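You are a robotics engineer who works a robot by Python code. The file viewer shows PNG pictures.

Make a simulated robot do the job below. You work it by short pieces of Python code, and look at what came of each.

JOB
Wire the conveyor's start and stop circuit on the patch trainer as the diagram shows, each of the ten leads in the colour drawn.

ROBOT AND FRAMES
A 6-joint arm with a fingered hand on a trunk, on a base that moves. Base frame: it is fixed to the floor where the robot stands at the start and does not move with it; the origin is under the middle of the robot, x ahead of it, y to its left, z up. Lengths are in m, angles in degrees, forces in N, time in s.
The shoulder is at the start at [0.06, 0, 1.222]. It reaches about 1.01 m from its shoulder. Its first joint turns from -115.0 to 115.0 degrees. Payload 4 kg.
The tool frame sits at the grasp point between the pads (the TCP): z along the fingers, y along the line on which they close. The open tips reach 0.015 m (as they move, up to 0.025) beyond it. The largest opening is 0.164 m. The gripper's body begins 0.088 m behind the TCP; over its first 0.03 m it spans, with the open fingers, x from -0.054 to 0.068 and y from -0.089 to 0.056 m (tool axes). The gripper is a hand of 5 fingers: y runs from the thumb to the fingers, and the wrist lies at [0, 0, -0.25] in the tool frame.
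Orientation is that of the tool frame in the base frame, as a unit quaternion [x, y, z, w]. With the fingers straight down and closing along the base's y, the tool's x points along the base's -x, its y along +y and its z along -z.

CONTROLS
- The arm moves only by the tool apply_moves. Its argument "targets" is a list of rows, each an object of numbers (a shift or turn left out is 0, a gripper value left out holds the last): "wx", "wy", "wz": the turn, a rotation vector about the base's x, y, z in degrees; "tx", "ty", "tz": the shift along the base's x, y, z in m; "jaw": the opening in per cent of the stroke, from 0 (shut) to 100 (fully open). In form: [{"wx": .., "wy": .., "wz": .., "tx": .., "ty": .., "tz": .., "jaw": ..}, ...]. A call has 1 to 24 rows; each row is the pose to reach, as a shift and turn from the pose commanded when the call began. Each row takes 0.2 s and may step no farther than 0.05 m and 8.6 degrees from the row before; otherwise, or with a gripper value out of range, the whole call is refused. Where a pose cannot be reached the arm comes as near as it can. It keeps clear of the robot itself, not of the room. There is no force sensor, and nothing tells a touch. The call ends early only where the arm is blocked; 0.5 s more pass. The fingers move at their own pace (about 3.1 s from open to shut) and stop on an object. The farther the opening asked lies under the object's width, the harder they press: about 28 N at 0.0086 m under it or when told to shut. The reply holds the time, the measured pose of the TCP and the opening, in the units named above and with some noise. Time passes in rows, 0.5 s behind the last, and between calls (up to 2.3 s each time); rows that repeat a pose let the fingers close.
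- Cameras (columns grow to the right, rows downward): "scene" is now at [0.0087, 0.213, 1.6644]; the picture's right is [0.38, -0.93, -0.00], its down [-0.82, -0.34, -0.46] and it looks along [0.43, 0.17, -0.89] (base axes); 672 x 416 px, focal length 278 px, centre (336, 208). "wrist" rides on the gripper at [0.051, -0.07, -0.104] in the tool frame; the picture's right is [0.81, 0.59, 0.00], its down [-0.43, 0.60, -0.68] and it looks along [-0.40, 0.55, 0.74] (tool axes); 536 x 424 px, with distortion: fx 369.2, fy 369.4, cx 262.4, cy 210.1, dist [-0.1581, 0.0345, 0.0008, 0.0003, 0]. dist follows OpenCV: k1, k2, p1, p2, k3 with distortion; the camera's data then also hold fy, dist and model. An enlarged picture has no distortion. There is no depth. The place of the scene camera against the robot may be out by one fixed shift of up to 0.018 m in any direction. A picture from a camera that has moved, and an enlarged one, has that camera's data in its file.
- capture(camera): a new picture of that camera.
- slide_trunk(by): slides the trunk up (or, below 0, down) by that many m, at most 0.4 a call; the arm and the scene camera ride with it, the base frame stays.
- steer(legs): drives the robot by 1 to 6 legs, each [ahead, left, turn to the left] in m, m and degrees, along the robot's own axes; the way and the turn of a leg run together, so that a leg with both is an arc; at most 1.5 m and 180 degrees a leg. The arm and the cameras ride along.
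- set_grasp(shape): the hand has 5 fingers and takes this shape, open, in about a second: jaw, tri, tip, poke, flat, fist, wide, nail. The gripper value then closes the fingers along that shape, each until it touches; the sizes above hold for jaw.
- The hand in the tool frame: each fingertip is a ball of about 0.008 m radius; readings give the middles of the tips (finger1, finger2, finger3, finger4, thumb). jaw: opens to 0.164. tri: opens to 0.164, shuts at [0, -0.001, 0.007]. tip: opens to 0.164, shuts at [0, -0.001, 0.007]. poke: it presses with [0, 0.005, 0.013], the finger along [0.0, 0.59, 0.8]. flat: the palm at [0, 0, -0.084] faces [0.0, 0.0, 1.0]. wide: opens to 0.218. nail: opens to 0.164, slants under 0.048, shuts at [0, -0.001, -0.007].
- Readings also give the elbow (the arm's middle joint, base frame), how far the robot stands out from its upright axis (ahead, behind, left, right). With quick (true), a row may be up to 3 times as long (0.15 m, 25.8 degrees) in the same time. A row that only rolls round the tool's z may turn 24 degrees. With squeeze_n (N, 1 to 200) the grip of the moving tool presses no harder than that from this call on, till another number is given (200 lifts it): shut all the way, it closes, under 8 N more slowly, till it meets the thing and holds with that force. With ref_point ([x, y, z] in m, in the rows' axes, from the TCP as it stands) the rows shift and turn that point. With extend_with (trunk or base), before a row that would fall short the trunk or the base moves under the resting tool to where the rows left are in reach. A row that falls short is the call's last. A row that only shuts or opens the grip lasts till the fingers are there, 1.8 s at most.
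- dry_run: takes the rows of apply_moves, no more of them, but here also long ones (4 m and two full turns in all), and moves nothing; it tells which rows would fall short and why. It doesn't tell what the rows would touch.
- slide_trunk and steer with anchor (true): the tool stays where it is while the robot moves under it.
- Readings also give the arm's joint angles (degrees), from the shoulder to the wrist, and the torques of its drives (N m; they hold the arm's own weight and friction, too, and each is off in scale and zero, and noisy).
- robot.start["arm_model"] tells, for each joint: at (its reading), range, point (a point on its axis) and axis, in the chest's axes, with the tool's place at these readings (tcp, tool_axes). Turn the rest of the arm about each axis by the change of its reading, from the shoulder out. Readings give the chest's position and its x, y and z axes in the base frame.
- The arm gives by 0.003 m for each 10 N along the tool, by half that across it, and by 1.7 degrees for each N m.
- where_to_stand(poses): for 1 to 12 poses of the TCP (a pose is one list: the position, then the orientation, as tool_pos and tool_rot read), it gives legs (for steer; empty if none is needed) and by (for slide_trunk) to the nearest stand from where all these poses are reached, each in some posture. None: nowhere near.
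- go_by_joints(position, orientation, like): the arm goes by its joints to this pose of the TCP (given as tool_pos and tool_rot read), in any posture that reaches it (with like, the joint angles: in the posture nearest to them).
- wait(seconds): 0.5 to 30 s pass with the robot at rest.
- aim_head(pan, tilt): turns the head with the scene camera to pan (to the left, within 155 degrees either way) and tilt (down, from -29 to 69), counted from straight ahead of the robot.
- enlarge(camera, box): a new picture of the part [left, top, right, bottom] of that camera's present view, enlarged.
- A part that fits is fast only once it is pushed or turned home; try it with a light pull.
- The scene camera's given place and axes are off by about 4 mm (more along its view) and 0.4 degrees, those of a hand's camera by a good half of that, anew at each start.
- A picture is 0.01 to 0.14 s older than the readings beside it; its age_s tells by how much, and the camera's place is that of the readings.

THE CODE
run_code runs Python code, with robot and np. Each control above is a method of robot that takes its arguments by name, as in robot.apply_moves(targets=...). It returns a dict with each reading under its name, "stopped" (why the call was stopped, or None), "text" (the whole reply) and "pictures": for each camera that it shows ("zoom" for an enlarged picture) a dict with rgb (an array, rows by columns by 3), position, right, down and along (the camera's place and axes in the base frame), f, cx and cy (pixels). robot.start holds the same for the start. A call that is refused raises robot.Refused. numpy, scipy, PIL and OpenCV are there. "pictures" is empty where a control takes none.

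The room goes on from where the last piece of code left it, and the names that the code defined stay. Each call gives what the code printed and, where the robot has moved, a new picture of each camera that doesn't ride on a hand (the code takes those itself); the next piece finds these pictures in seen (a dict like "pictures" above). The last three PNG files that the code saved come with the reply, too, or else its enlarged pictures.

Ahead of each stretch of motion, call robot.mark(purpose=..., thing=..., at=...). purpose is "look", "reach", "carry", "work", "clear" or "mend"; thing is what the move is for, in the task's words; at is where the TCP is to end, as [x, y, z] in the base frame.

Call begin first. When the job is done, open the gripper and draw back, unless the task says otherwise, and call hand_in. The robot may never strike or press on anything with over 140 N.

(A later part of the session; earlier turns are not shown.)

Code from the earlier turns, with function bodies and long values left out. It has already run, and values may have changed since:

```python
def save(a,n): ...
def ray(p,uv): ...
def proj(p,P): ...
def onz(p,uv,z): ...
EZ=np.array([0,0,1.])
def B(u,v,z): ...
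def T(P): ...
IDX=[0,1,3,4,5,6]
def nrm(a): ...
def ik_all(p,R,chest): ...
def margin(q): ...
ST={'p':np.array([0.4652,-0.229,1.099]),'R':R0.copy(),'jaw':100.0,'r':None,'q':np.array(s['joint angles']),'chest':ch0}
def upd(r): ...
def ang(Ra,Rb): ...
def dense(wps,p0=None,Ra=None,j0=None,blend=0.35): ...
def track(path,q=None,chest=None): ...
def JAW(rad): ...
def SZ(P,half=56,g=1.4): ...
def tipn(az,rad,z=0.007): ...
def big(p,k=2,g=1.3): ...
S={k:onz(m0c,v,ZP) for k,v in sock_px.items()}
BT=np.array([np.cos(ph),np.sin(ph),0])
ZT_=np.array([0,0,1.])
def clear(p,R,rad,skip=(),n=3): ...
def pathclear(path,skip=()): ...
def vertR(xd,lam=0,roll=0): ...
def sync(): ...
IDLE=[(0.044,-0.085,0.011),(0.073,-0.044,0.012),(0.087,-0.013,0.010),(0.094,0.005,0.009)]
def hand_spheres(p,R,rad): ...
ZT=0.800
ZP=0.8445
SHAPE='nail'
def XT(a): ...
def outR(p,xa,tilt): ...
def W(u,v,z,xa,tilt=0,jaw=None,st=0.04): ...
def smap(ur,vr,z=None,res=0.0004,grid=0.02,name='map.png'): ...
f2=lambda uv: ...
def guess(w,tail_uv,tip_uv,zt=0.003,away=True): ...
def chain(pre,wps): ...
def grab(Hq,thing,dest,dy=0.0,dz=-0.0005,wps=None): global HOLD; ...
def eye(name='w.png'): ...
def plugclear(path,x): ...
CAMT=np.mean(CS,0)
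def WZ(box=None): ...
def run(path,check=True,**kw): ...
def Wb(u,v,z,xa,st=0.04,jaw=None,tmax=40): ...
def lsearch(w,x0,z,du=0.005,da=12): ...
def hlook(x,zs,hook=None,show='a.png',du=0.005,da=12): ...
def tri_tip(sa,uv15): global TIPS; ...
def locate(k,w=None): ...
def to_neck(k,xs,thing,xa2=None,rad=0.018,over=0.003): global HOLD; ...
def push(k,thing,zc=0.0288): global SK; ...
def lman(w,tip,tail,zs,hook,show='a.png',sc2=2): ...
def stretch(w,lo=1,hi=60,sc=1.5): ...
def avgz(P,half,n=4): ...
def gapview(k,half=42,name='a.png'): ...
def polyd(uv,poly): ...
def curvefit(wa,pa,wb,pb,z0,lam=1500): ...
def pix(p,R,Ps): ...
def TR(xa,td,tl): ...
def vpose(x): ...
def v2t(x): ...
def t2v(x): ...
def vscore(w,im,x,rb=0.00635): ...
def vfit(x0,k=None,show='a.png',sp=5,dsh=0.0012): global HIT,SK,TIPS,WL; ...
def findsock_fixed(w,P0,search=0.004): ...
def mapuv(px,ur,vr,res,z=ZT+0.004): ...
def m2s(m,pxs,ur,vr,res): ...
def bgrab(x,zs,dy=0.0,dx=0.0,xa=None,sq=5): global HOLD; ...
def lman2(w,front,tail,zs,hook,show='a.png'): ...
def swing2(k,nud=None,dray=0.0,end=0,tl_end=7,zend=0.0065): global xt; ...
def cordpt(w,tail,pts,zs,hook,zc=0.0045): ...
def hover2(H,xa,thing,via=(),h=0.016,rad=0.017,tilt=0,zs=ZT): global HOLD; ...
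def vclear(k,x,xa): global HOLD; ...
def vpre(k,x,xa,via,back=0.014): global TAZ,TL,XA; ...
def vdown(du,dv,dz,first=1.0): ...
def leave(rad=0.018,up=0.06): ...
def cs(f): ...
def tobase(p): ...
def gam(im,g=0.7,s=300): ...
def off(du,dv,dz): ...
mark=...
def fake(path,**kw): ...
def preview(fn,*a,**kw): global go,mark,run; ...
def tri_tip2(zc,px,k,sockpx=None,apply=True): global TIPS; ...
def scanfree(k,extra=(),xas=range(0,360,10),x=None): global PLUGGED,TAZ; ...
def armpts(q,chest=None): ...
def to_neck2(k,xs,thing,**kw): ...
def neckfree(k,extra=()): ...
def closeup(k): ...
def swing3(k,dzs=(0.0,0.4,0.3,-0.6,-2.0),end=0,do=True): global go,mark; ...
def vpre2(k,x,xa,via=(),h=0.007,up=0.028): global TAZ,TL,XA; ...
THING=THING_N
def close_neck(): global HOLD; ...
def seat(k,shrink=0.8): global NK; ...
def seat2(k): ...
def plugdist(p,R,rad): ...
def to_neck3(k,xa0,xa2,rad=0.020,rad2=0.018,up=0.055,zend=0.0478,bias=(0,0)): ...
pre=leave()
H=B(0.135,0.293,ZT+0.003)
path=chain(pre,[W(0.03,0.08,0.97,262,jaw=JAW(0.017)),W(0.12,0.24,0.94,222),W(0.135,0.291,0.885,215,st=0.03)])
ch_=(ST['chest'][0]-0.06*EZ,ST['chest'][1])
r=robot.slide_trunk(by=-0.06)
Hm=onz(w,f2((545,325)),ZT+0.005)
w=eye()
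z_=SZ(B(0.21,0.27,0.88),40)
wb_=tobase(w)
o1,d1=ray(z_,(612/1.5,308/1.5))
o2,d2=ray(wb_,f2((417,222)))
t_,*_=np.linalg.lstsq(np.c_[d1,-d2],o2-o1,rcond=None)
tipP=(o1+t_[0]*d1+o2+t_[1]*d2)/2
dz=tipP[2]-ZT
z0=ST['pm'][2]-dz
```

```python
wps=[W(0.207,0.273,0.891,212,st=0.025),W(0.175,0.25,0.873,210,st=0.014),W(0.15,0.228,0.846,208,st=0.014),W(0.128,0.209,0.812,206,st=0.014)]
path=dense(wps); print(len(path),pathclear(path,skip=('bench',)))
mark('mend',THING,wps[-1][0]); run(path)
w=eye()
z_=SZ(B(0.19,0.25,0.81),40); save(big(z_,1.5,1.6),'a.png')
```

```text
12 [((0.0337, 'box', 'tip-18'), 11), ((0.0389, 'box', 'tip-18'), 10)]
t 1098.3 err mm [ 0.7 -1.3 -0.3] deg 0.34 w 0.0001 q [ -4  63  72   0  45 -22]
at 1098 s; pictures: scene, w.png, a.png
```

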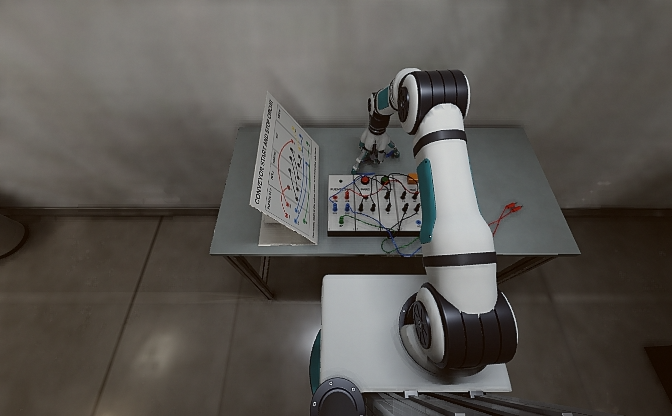

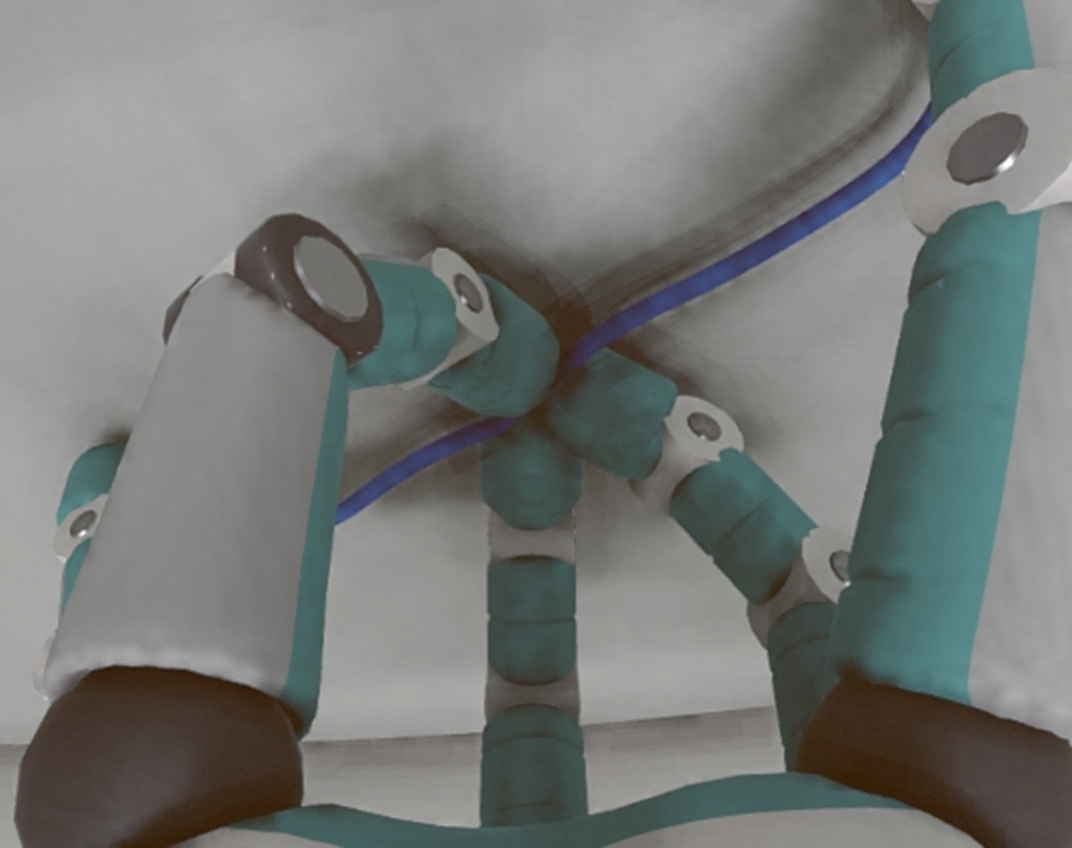

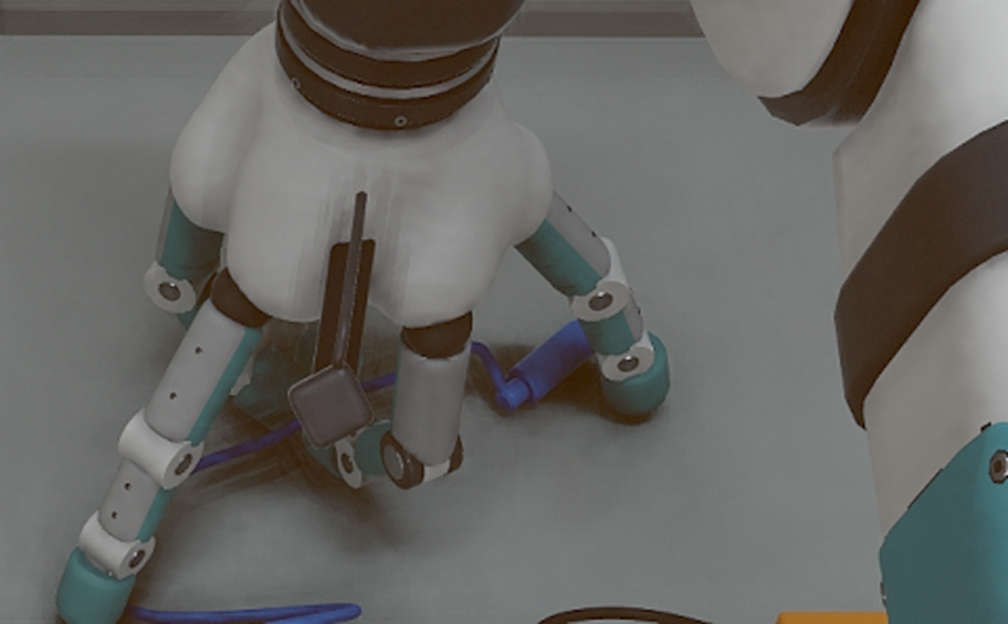

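```python
p=ST['p'].copy(); R=ST['R'].copy()
path=[(p,R,JAW(0.017))]; path=chain(path,[(p+0.02*EZ,R,None,0.012),W(0.150,0.235,0.875,215,st=0.025)])
HOLD=False; print(pathclear(path,skip=('bench',)))
mark('mend',THING,path[-1][0]); run(path)
w=WZ(); save(big(w,2,1.7),'w.png')
m=smap((0.06,0.30),(0.13,0.33),res=0.0003,z=ZT+0.005)
```

```text
[((0.0177, 'box', 'tip-18'), 0), ((0.0177, 'box', 'tip-18'), 1)]
t 1100.6 err mm [-0.7  0.8  0.2] deg 0.44 w 0.0185 q [ -2  60  67   0  52 -32]
at 1103 s; pictures: scene, w.png, map.png
```

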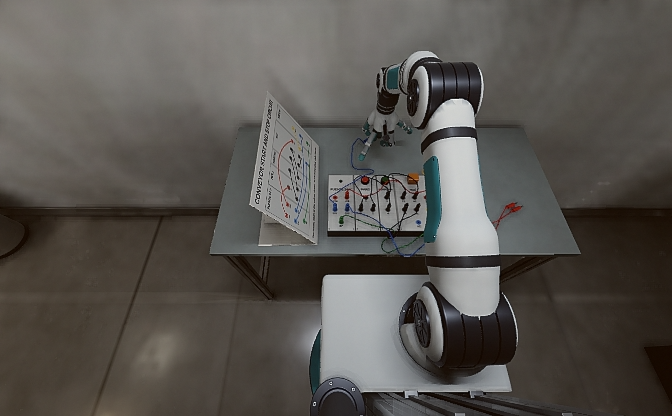

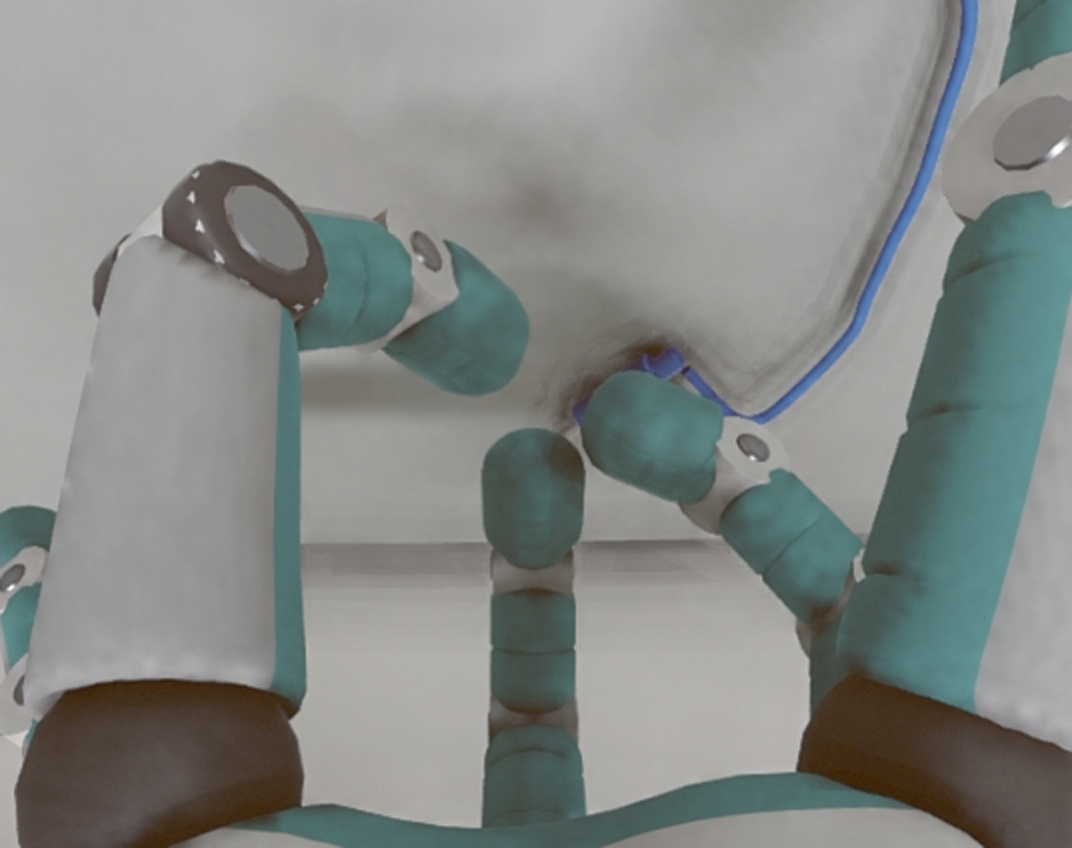

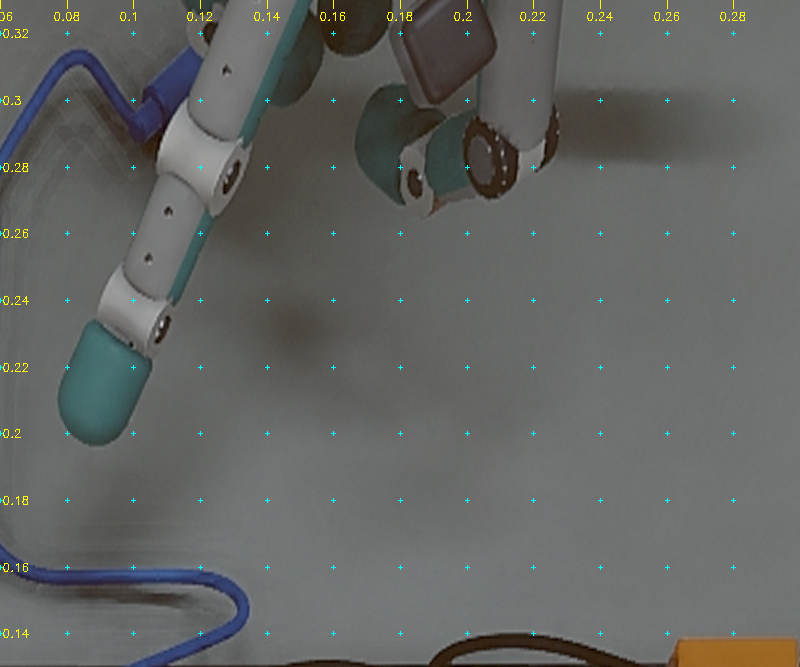

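```python
m=smap((-0.04,0.22),(0.08,0.36),res=0.0003,z=ZT+0.005)
```

```text
at 1103 s; pictures: map.png
```

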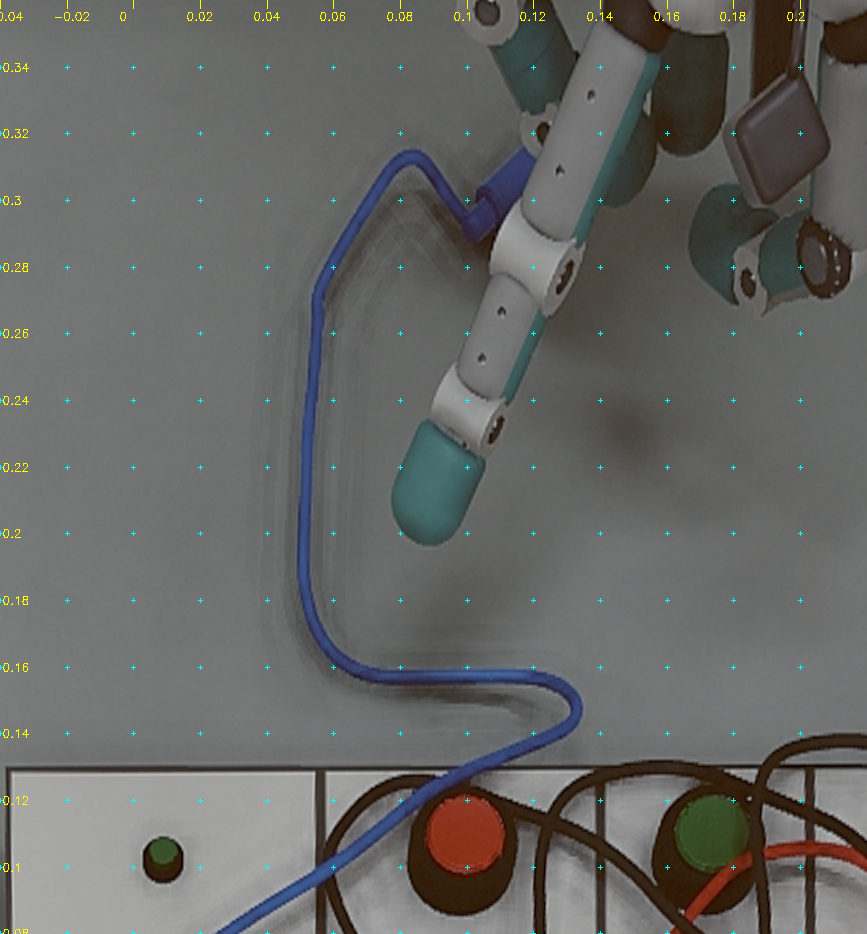

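```python
sc_px=np.array([(478,228),(455,205),(432,172),(412,157),(392,168),(360,215),(335,260),(319,295),(315,350),(308,450)])
Q=np.array([B(-0.04+a*0.0003,0.36-b*0.0003,ZT+0.005) for a,b in sc_px]); uvs=proj(m,Q)
uvs=np.concatenate([np.linspace(uvs[i],uvs[i+1],30) for i in range(len(uvs)-1)])
for px in [(688,372),(712,400),(735,417),(757,419),(785,402),(820,372),(852,335),(880,270),(915,200)]:
    e=sorted([(np.linalg.norm(uvs-proj(m,onz(w,f2(px),z)),axis=1).min(),z) for z in np.arange(0.80,0.83,0.0005)])
    P_=onz(w,f2(px),e[0][1]); print(px,np.round(e[0],4),np.round(T(P_),4),[round(x[1],4) for x in e[1:4]])
for xa in (15,20,25,30):
  for tl in (0,5):
    Hh_=B(0.073,0.289,0.806); print(xa,tl,clear(Hh_,outR(Hh_,xa,tl),0.015),[round(margin(q)) for q in ik_all(Hh_,outR(Hh_,xa,tl),ST['chest'])])
```

```text
(688, 372) [1.4799 0.808 ] [0.1032 0.2876 0.808 ] [np.float64(0.8075), np.float64(0.8085), np.float64(0.807)]
(712, 400) [0.1391 0.8075] [0.094  0.2993 0.8075] [np.float64(0.807), np.float64(0.808), np.float64(0.8065)]
(735, 417) [0.0956 0.8135] [0.0877 0.3012 0.8135] [np.float64(0.813), np.float64(0.814), np.float64(0.8125)]
(757, 419) [0.1094 0.808 ] [0.0782 0.3072 0.808 ] [np.float64(0.824), np.float64(0.8235), np.float64(0.8075)]
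(785, 402) [0.0832 0.8125] [0.0726 0.2961 0.8125] [np.float64(0.813), np.float64(0.812), np.float64(0.8115)]
(820, 372) [0.2324 0.8135] [0.0648 0.2835 0.8135] [np.float64(0.814), np.float64(0.8145), np.float64(0.813)]
(852, 335) [0.1775 0.8125] [0.058  0.2707 0.8125] [np.float64(0.812), np.float64(0.813), np.float64(0.8115)]
(880, 270) [0.2631 0.8095] [0.0542 0.2508 0.8095] [np.float64(0.81), np.float64(0.809), np.float64(0.8105)]
(915, 200) [0.557 0.813] [0.0525 0.2279 0.813 ] [np.float64(0.8135), np.float64(0.8125), np.float64(0.814)]
15 0 [(-0.009, 'bench', 'tip54'), (-0.0002, 'wall', 'cam'), (0.0247, 'card', 'tip198')] [-1, -16]
15 5 [(-0.0101, 'bench', 'tip126'), (0.0098, 'wall', 'cam'), (0.0252, 'card', 'tip198')] [-1, -16]
20 0 [(-0.009, 'bench', 'tip54'), (-0.0026, 'wall', 'cam'), (0.0203, 'card', 'tip198')] [4, -16]
20 5 [(-0.0102, 'bench', 'tip126'), (0.0074, 'wall', 'cam'), (0.0207, 'card', 'tip198')] [4, -16]
25 0 [(-0.009, 'bench', 'tip54'), (-0.0044, 'wall', 'cam'), (0.0195, 'card', 'tip198')] [9, -16]
25 5 [(-0.0102, 'bench', 'tip126'), (0.0056, 'wall', 'cam'), (0.0197, 'card', 'tip198')] [9, -16]
30 0 [(-0.009, 'bench', 'tip54'), (-0.0055, 'wall', 'cam'), (0.021, 'card', 'tip198')] [14, -16]
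30 5 [(-0.0102, 'bench', 'tip126'), (0.0045, 'wall', 'cam'), (0.0208, 'card', 'tip198')] [14, -16]
at 1103 s; pictures: none, as the robot has not moved
```

```python
def vis(p,R,pt,cam):
    P,rr,nm=hand_spheres(p,R,0.007); a=T(cam); b=T(pt); d=nrm(b-a); L=np.linalg.norm(b-a); t=np.clip((P-a)@d,0.03,L); c=np.linalg.norm(P-a-t[:,None]*d,axis=1)-rr; i=np.argmin(c); return '%.0f %s'%(1000*c[i],nm[i])
SH=SHAPE; HOLD=True; scam=np.array(m['position'])
def real_spheres(p,R,rad):
    o=[]
    for az in(-18,54,126,198,270):
        pts=IDLE if az in(-18,198) else ([(0.044,-0.085,0.011),(0.054,-0.04,0.012),(0.028,-0.014,0.009),(0.007,-0.005,0.008)] if az!=270 else [(0.044,-0.085,0.011),(0.05,-0.04,0.012),(0.025,-0.014,0.009),(0.007,-0.005,0.008)])
        for a,b in zip(pts[:-1],pts[1:]):
            for t in(0,0.25,0.5,0.75): c=np.array(a)*(1-t)+np.array(b)*t; o.append((tipn(az,c[0],c[1]),c[2],'f%d'%az))
        o.append((tipn(az,pts[-1][0],pts[-1][1]),pts[-1][2],'tip%d'%az)); o.append((tipn(az,0.036,-0.105),0.022,'palm'))
    for z_ in(-0.13,-0.17,-0.21,-0.25): o.append((np.array([0,0,z_]),0.045,'wrist'))
    o.append((0.088*BT-0.112*ZT_,0.015,'cam'))
    return np.array([T(p+R@c) for c,_,_ in o]),np.array([r_ for _,r_,_ in o]),[n for _,_,n in o]
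hs0=hand_spheres; hand_spheres=real_spheres
for nm_,xa,seq in (('mirror',195,[(-2,-8,37.5),(-8,-19,31),(-14,-25,23.6),(-21,-27,11.4),(-24,-26,2)]),('B',25,[(13,-1,37),(18,9,31),(22,16,23),(26,21,11),(28,22,3)]),('last',264,[(2,-8,37.5),(24,-26,2)])):
    R=vertR(XT(xa))
    for n_ in seq:
        p=S['A2']+0.048*EZ-R@(np.array(n_)*0.001); wc=p+R@CAMT
        print(nm_,n_,'wrist',[vis(p,R,S['A2']+h*EZ,wc) for h in(0,0.03,0.048)],'scene',[vis(p,R,S['A2']+h*EZ,scam) for h in(0,0.03,0.048)])
hand_spheres=hs0; HOLD=False
```

```text
mirror (-2, -8, 37.5) wrist ['18 f270', '12 f270', '7 f270'] scene ['19 cam', '7 cam', '1 cam']
mirror (-8, -19, 31) wrist ['16 f270', '10 f270', '4 f270'] scene ['16 cam', '3 cam', '-5 cam']
mirror (-14, -25, 23.6) wrist ['13 f270', '6 f270', '1 f270'] scene ['13 cam', '2 cam', '-4 cam']
mirror (-21, -27, 11.4) wrist ['8 f270', '0 f270', '-6 f270'] scene ['8 cam', '-1 f270', '-9 f270']
mirror (-24, -26, 2) wrist ['4 f270', '-4 f270', '-9 f270'] scene ['4 cam', '-8 f270', '-10 f270']
B (13, -1, 37) wrist ['22 cam', '19 f270', '16 f270'] scene ['7 f126', '-2 f126', '-7 f126']
B (18, 9, 31) wrist ['22 cam', '21 f270', '18 tip54'] scene ['-2 f126', '-9 f126', '-8 f126']
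B (22, 16, 23) wrist ['21 f-18', '19 f-18', '15 f54'] scene ['-5 f126', '-6 f126', '-5 f126']
B (26, 21, 11) wrist ['18 f-18', '15 f-18', '11 f54'] scene ['-1 f126', '2 f126', '-2 f54']
B (28, 22, 3) wrist ['16 f-18', '13 f-18', '9 f54'] scene ['2 f126', '2 f54', '-5 f54']
last (2, -8, 37.5) wrist ['20 f270', '14 f270', '10 f270'] scene ['26 f54', '16 f54', '11 f54']
last (24, -26, 2) wrist ['22 cam', '22 cam', '19 f270'] scene ['10 f-18', '3 f-18', '0 f-18']
at 1103 s; pictures: none, as the robot has not moved
```

```python
Hh_=B(0.0725,0.2905,0.8085)
path=dense([W(0.13,0.235,0.91,150),W(0.10,0.245,0.905,75,tilt=2),W(0.078,0.28,0.87,35,tilt=7,st=0.03),W(0.0725,0.2895,0.832,28,tilt=8,st=0.016)])
print(len(path),track(path)[1:],pathclear(path),clear(Hh_,outR(Hh_,28,8),0.017,skip=('bench',)))
mark('reach',THING,Hh_); run(path)
w=WZ(); save(big(w,2,1.7),'w.png')
```

```text
26 (np.float64(7.997359916439052), np.float64(11.762206016663981)) [((0.0067, 'wall', 'tip-18'), 21), ((0.0074, 'wall', 'tip-18'), 20)] [(0.0083, 'wall', 'tip-18'), (0.021, 'card', 'tip198'), (0.115, 'box', 'f126')]
t 1109.4 err mm [-0.8  2.3  0.2] deg 0.28 w 0.0185 q [ -8  70  55   0  46 161]
at 1109 s; pictures: scene, w.png
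```

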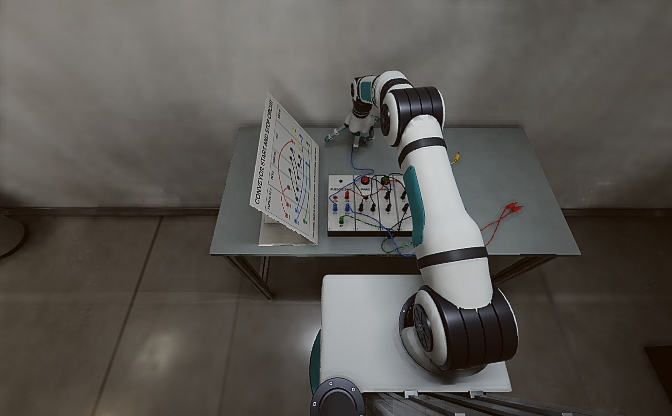

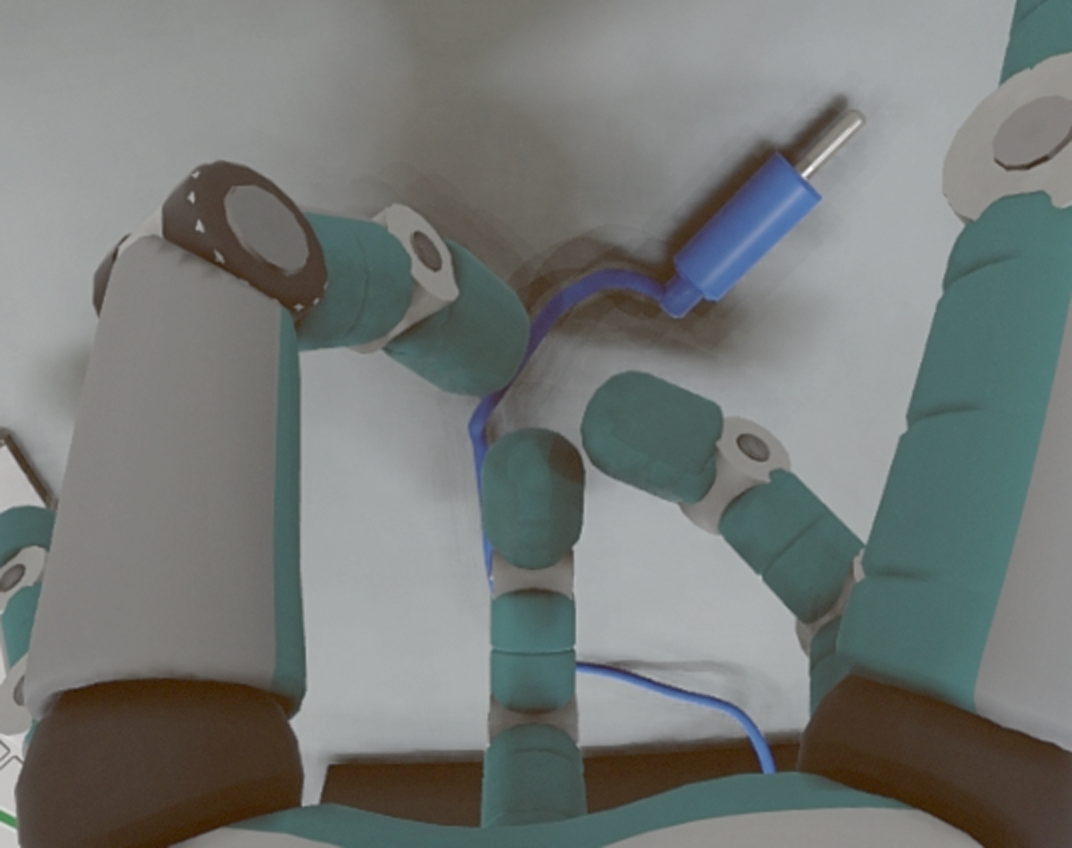

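```python
xg,Hq=lman(w,(862,113),(672,308),ZT,0.0305)
for px in [(660,293),(635,281),(610,278),(580,287),(555,305),(535,332),(520,367),(490,402),(477,430),(481,490),(488,570)]:
    e=sorted([(np.linalg.norm(uvs-proj(m,onz(w,f2(px),z)),axis=1).min(),z) for z in np.arange(0.802,0.83,0.0005)])
    P_=onz(w,f2(px),e[0][1]); print(px,np.round(e[0],4),np.round(T(P_),4),np.round(1000*ST['Rm'].T@(P_-ST['pm']),1),[round(float(x[1]),4) for x in e[1:4]])
print(np.round(T(ST['pm']),4))
```

```text
len 52.8
plug [ 0.116   0.3076 44.9651] [ 0.1154  0.3076 44.1815] sc 0.54 hook in tool [ 0.8 23.  26.5] rear in tool [30.1 14.1 25.7]
(660, 293) [0.2515 0.8065] [0.0977 0.2955 0.8065] [23.4 12.2 25.5] [0.807, 0.806, 0.8075]
(635, 281) [0.1101 0.809 ] [0.0925 0.2999 0.809 ] [21.   5.5 23.8] [0.8085, 0.8095, 0.808]
(610, 278) [0.2941 0.812 ] [0.0874 0.3025 0.812 ] [17.9  0.5 21.2] [0.8125, 0.8115, 0.813]
(580, 287) [0.0973 0.815 ] [0.0814 0.3027 0.815 ] [12.7 -2.8 18.4] [0.8155, 0.8145, 0.816]
(555, 305) [0.3047 0.815 ] [0.0761 0.2994 0.815 ] [ 6.5 -2.4 18. ] [0.8155, 0.8145, 0.814]
(535, 332) [0.3024 0.814 ] [0.0712 0.2933 0.814 ] [-0.6  0.8 18.3] [0.8135, 0.8145, 0.813]
(520, 367) [0.253 0.815] [0.0671 0.286  0.815 ] [-7.6  5.2 16.3] [0.8155, 0.8145, 0.816]
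(490, 402) [0.16   0.8095] [0.0584 0.2744 0.8095] [-20.9  12.   20.4] [0.809, 0.81, 0.8085]
(477, 430) [1.6918 0.81  ] [0.0543 0.2674 0.81  ] [-27.8  16.2  19. ] [0.8095, 0.809, 0.8105]
(481, 490) [0.3994 0.82  ] [0.0544 0.2577 0.82  ] [-31.7  23.4   7.7] [0.8195, 0.8205, 0.819]
(488, 570) [0.1333 0.8255] [0.053  0.2374 0.8255] [-42.1  39.8  -0.5] [0.826, 0.827, 0.8265]
[0.0717 0.2918 0.8322]
at 1109 s; pictures: a.png
```

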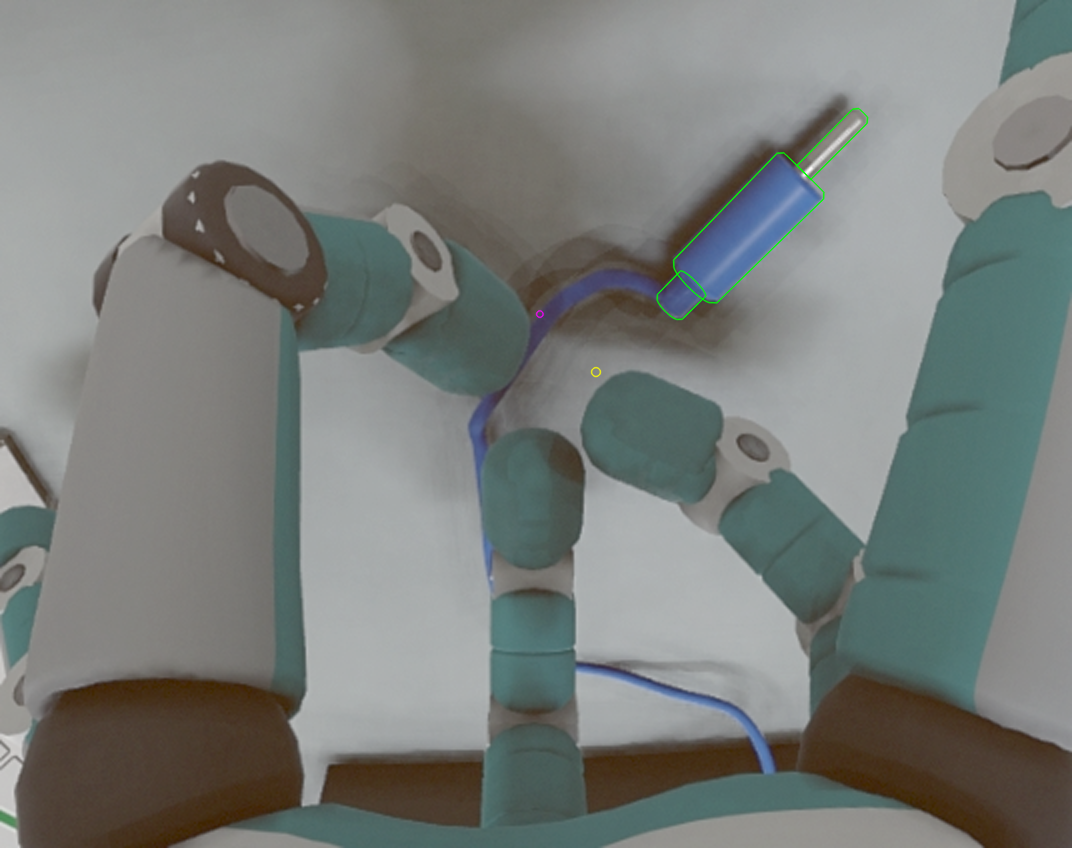

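```python
k='A2'
Hm=ST['pm']+ST['Rm']@np.array([0.0025,0.0025,0.0215]); print(T(Hm),clear(Hm,ST['R'],0.017,skip=('bench',)))
grab(Hm,THING,S[k]+0.06*EZ,dz=0.0,wps=[W(0.085,0.265,0.90,28,tilt=3,st=0.025),W(0.10,0.235,0.96,28,st=0.03)])
w=eye()
```

```text
[0.0747 0.2937 0.8107] [(0.0051, 'wall', 'tip-18'), (0.024, 'card', 'tip198'), (0.1182, 'box', 'f126')]
t 1111.6 err mm [0.4 0.7 0.3] deg 0.24 w 0.0003 q [ -8  73  54   0  46 160]
tips r [116.1   7.5   8.5 118.6   7.4] az [ -18.    50.4  136.9 -161.6  -85.4] z [ -9.3  -3.   -2.7 -10.5  -4.2] tcp [0.0759 0.2921 0.811 ] tq [-0.65, -41.17, -0.07, -9.65]
t 1114.7 err mm [ 0.4 -0.3  1.5] deg 0.23 w 0.0003 q [ -6  52  68   0  59 159]
at 1116 s; pictures: scene, w.png
```

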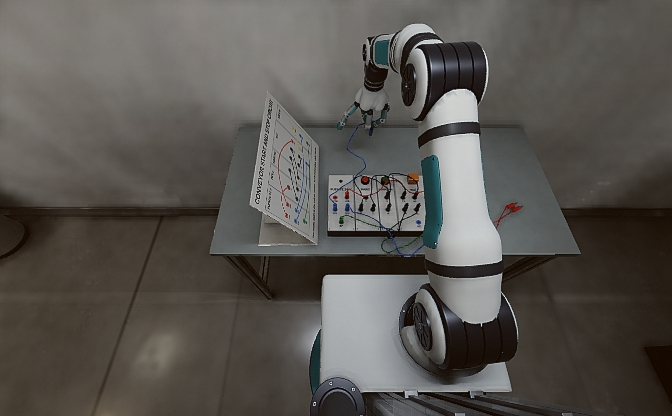

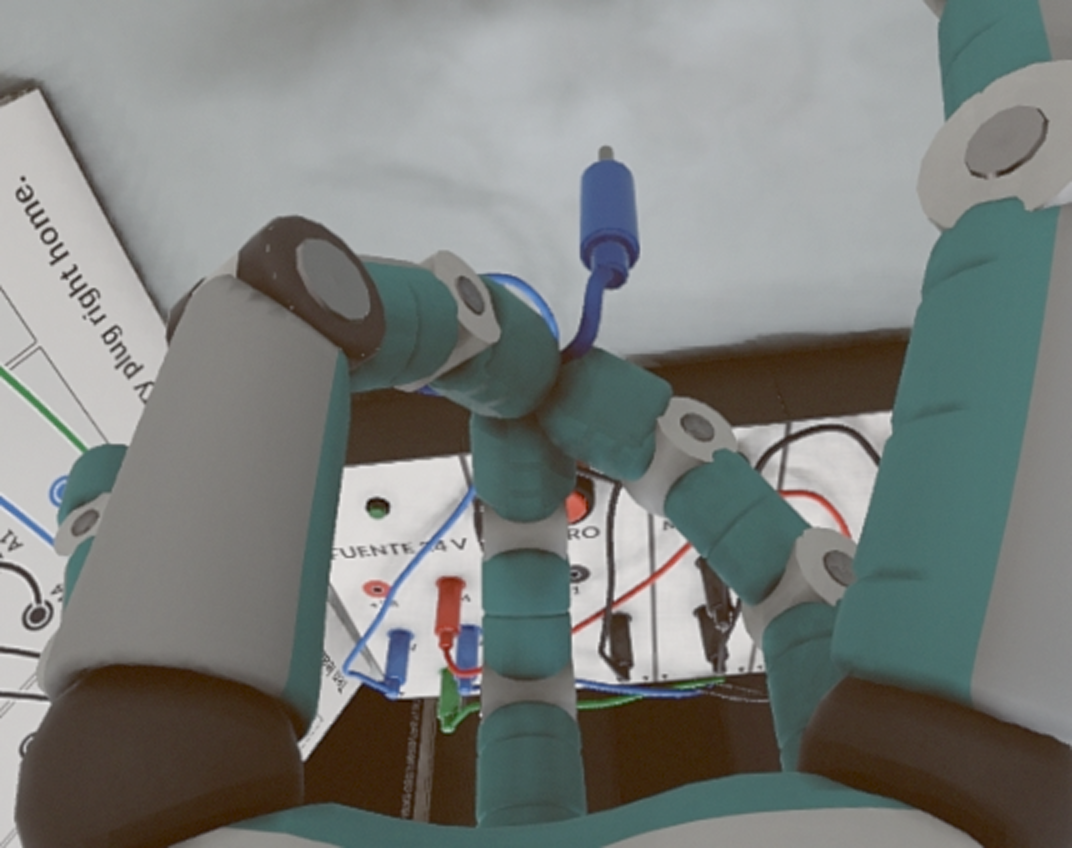

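```python
for zt in (0.015,0.022,0.03): x_=vfit(guess(w,f2((608,272)),f2((605,150)),zt,True),sp=5,show=None)
xt=vfit(guess(w,f2((608,272)),f2((605,150)),0.022,True),sp=5); xt=vfit(xt,sp=3)
A0=S['0VL']+0.035*EZ
for pt in [(0.08,0.16,1.15),(0.07,0.07,1.27),(0.10,-0.06,1.29),(0.20,-0.16,1.22),(0.28,-0.19,1.13),(0.30,-0.20,1.05),(0.27,-0.19,0.98),(0.245,-0.12,0.95)]:
    w_=Wb(*pt,27); print(pt,round(np.linalg.norm(w_[0]-A0),3),round(ang(w_[1],vertR(XT(27))),1),max([round(margin(q)) for q in ik_all(w_[0],w_[1],ST['chest'])]+[-99]))
```

```text
tail [17.1 -0.1 21.9] droop,az [ 88.  163.2] sc 1.37 lean 1.8 dir -139
tail [17.   0.  22.1] droop,az [ 88.4 159.5] sc 1.38 lean 1.4 dir -135
tail [16.8  0.8 23.5] droop,az [ 87.9 180. ] sc 1.37 lean 2.0 dir -156
tail [17.   0.1 22.2] droop,az [ 88.2 161.7] sc 1.38 lean 1.6 dir -137
tail [17.   0.2 22.4] droop,az [ 88. 167.] sc 1.39 lean 1.8 dir -143
(0.08, 0.16, 1.15) 0.349 2.0 10
(0.07, 0.07, 1.27) 0.414 8.0 7
(0.1, -0.06, 1.29) 0.426 6.0 3
(0.2, -0.16, 1.22) 0.418 10.0 -2
(0.28, -0.19, 1.13) 0.413 10.0 2
(0.3, -0.2, 1.05) 0.389 10.0 5
(0.27, -0.19, 0.98) 0.334 10.0 2
(0.245, -0.12, 0.95) 0.278 10.0 12
at 1117 s; pictures: a.png
```

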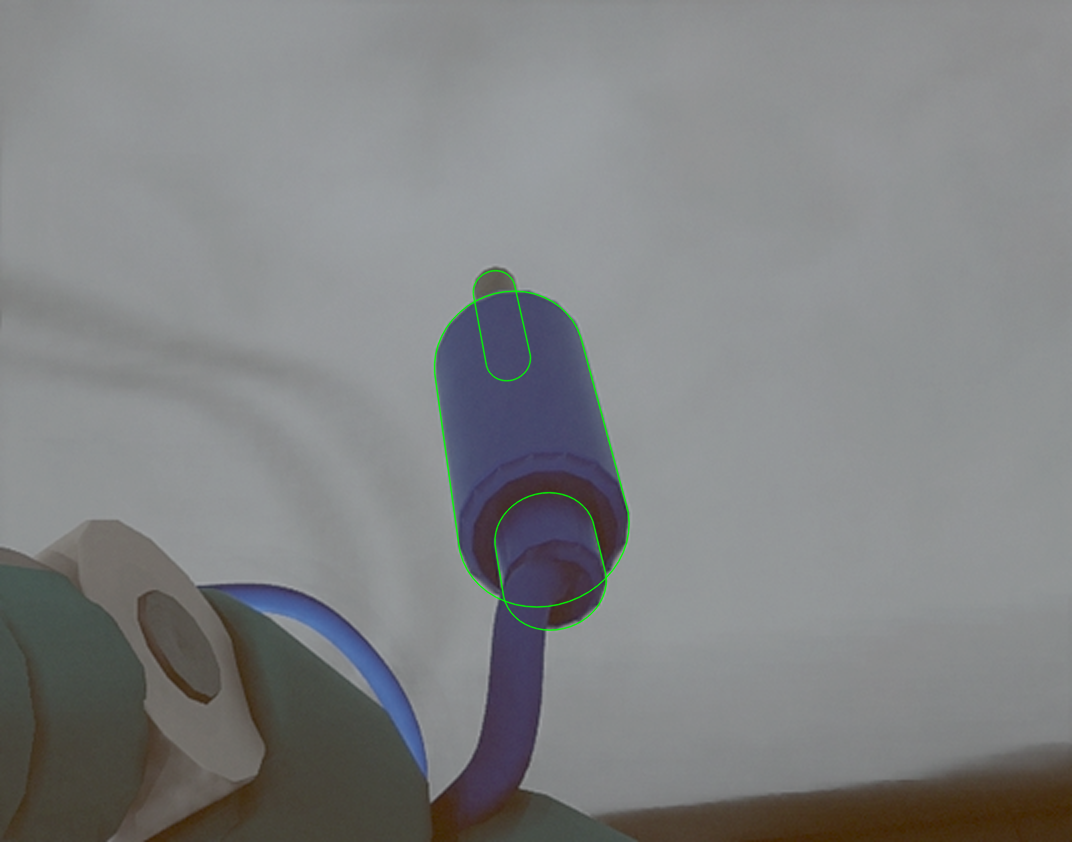

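```python
cands=[(0.08,0.15,1.15,35,0),(0.10,0.05,1.26,42,4),(0.18,-0.04,1.25,40,0),(0.30,-0.12,1.15,32,-4),(0.35,-0.175,1.04,27,-4),(0.31,-0.175,0.99,27,-4),(0.25,-0.115,0.965,27,0)]
for c_ in cands:
    w_=W(*c_[:4],tilt=c_[4]); print(c_,round(np.linalg.norm(w_[0]-A0),3),[(round(margin(q)),np.round(q[IDX]).astype(int).tolist()) for q in ik_all(w_[0],w_[1],ST['chest'])][:1])
path=dense([W(*c_[:4],tilt=c_[4],st=0.038) for c_ in cands]); print(len(path),track(path)[1:],pathclear(path),plugclear(path,xt))
for xa in (15,20,25,30,35): print(xa,vclear(k,xt,xa))
```

```text
(0.08, 0.15, 1.15, 35, 0) 0.343 [(11, [-9, 27, 82, 0, 70, 154])]
(0.1, 0.05, 1.26, 42, 4) 0.407 [(6, [-9, 5, 97, 0, 75, 147])]
(0.18, -0.04, 1.25, 40, 0) 0.417 [(5, [1, -8, 111, 0, 76, 140])]
(0.3, -0.12, 1.15, 32, -4) 0.42 [(8, [22, -10, 128, 0, 66, 127])]
(0.35, -0.175, 1.04, 27, -4) 0.418 [(8, [34, -3, 139, 0, 47, 119])]
(0.31, -0.175, 0.99, 27, -4) 0.366 [(3, [27, 2, 144, 0, 38, 126])]
(0.25, -0.115, 0.965, 27, 0) 0.285 [(6, [13, 9, 141, 0, 30, 140])]
25 (np.float64(6.265284801396604), np.float64(3.0325305244269884)) [((0.0639, 'wall', 'cam'), 0), ((0.0789, 'plug PER', 'tip-18'), 23)] [(0.0441, 'box', 24), (0.0572, 'box', 23)]
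15 ((0.0051, 'plug M-', 'tip-18', 4), 10)
20 ((0.0102, 'plug A1B', 'f270', 5), 10)
25 ((0.0107, 'plug M+', 'tip-18', 4), 10)
30 ((0.0138, 'plug M+', 'tip-18', 4), 9)
35 ((0.0099, 'plug 23', 'tip-18', 3), 9)
at 1117 s; pictures: none, as the robot has not moved
```

```python
cands[-1]=(0.246,-0.108,0.965,28,0); cands[-2]=(0.315,-0.17,0.995,27,-4)
path=dense([W(*c_[:4],tilt=c_[4],st=0.038 if i<5 else 0.025) for i,c_ in enumerate(cands)]); print(len(path),track(path)[1:])
mark('carry',THING,S[k]+0.08*EZ); run(path)
w=eye()
m=smap((-0.1,0.42),(-0.30,0.14),res=0.0005,z=ZP)
```

```text
27 (np.float64(5.734123320796364), np.float64(4.153044551022674))
t 1123.8 err mm [-1.1 -2.   0.3] deg 0.16 w 0.0003 q [ 12   9 141   0  30 141]
at 1125 s; pictures: scene, w.png, map.png
```

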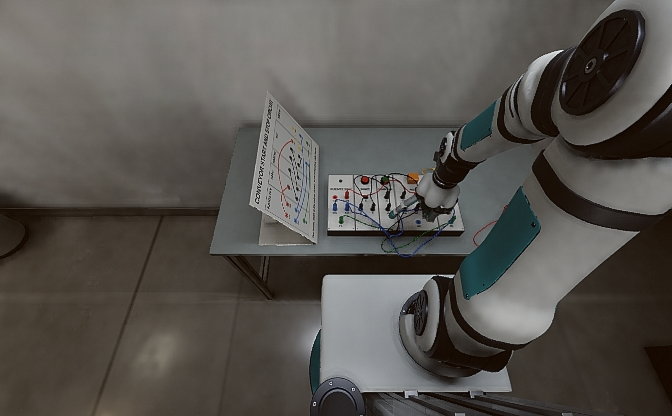

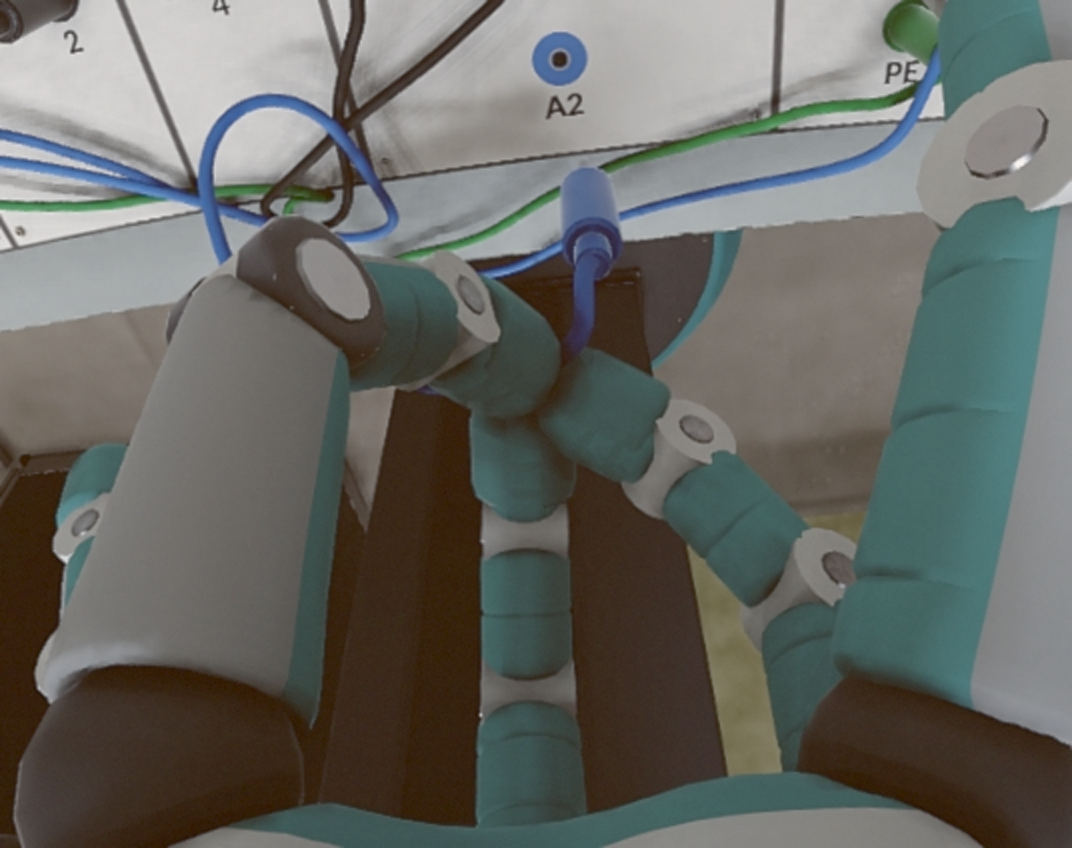

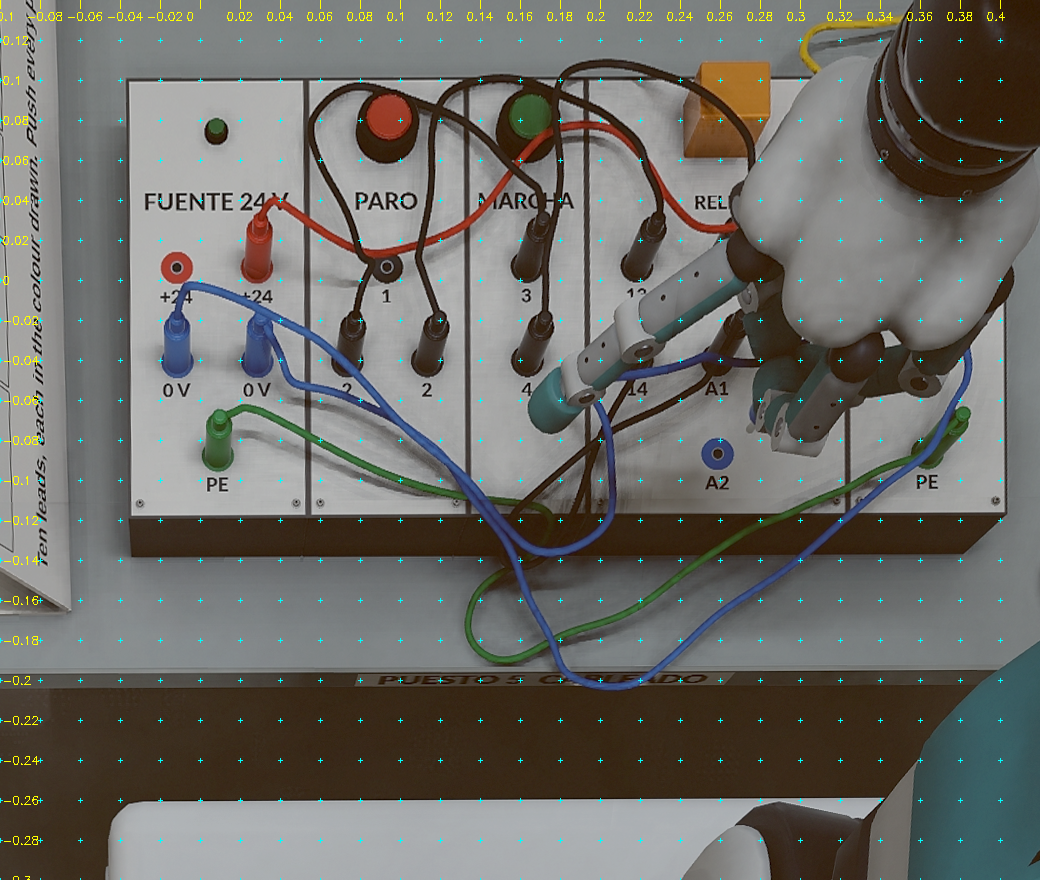

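```python
xt=vfit(guess(w,f2((597,262)),f2((585,160)),0.024,True),sp=5); xt=vfit(xt,sp=3,show=None)
vpre2(k,xt,28,(),h=0.007,up=0.022)
xt=vfit(xt,k,sp=4); w=eye()
z_=SZ(B(0.21,-0.10,0.87),40); save(big(z_,2,1.6),'b.png')
```

```text
tail [16.2 -3.  23.2] droop,az [ 88. -88.] sc 1.26 lean 2.1 dir 113
tail [16.2 -2.9 23.5] droop,az [  88.8 -114.7] sc 1.25 lean 1.2 dir 136
[ 0.2453 -0.0968  0.929 ] 4 (np.float64(3.371104214857633), np.float64(8.300379278619886)) [((0.0453, 'plug 23', 'tip-18'), 3), ((0.0516, 'plug 23', 'tip-18'), 2)] [(0.007, 'box', 3), (0.015, 'box', 2)]
t 1126.3 err mm [-1.   2.2  0.8] deg 0.13 w 0.0003 q [ 11  16 138   0  25 141]
tail [16.  -2.2 24.1] droop,az [  88.9 -102.6] sc 1.40 lean 1.2 dir 127
 sock off [-1.6  0.7] r 8.13 ok 0.72 | tip-sock [0.2 1.5 9.2] ray hit-sock [ 0.3 -1.8] tcp-sock [-12.3  -8.7  85.3]
at 1127 s; pictures: scene, a.png, w.png, b.png
```

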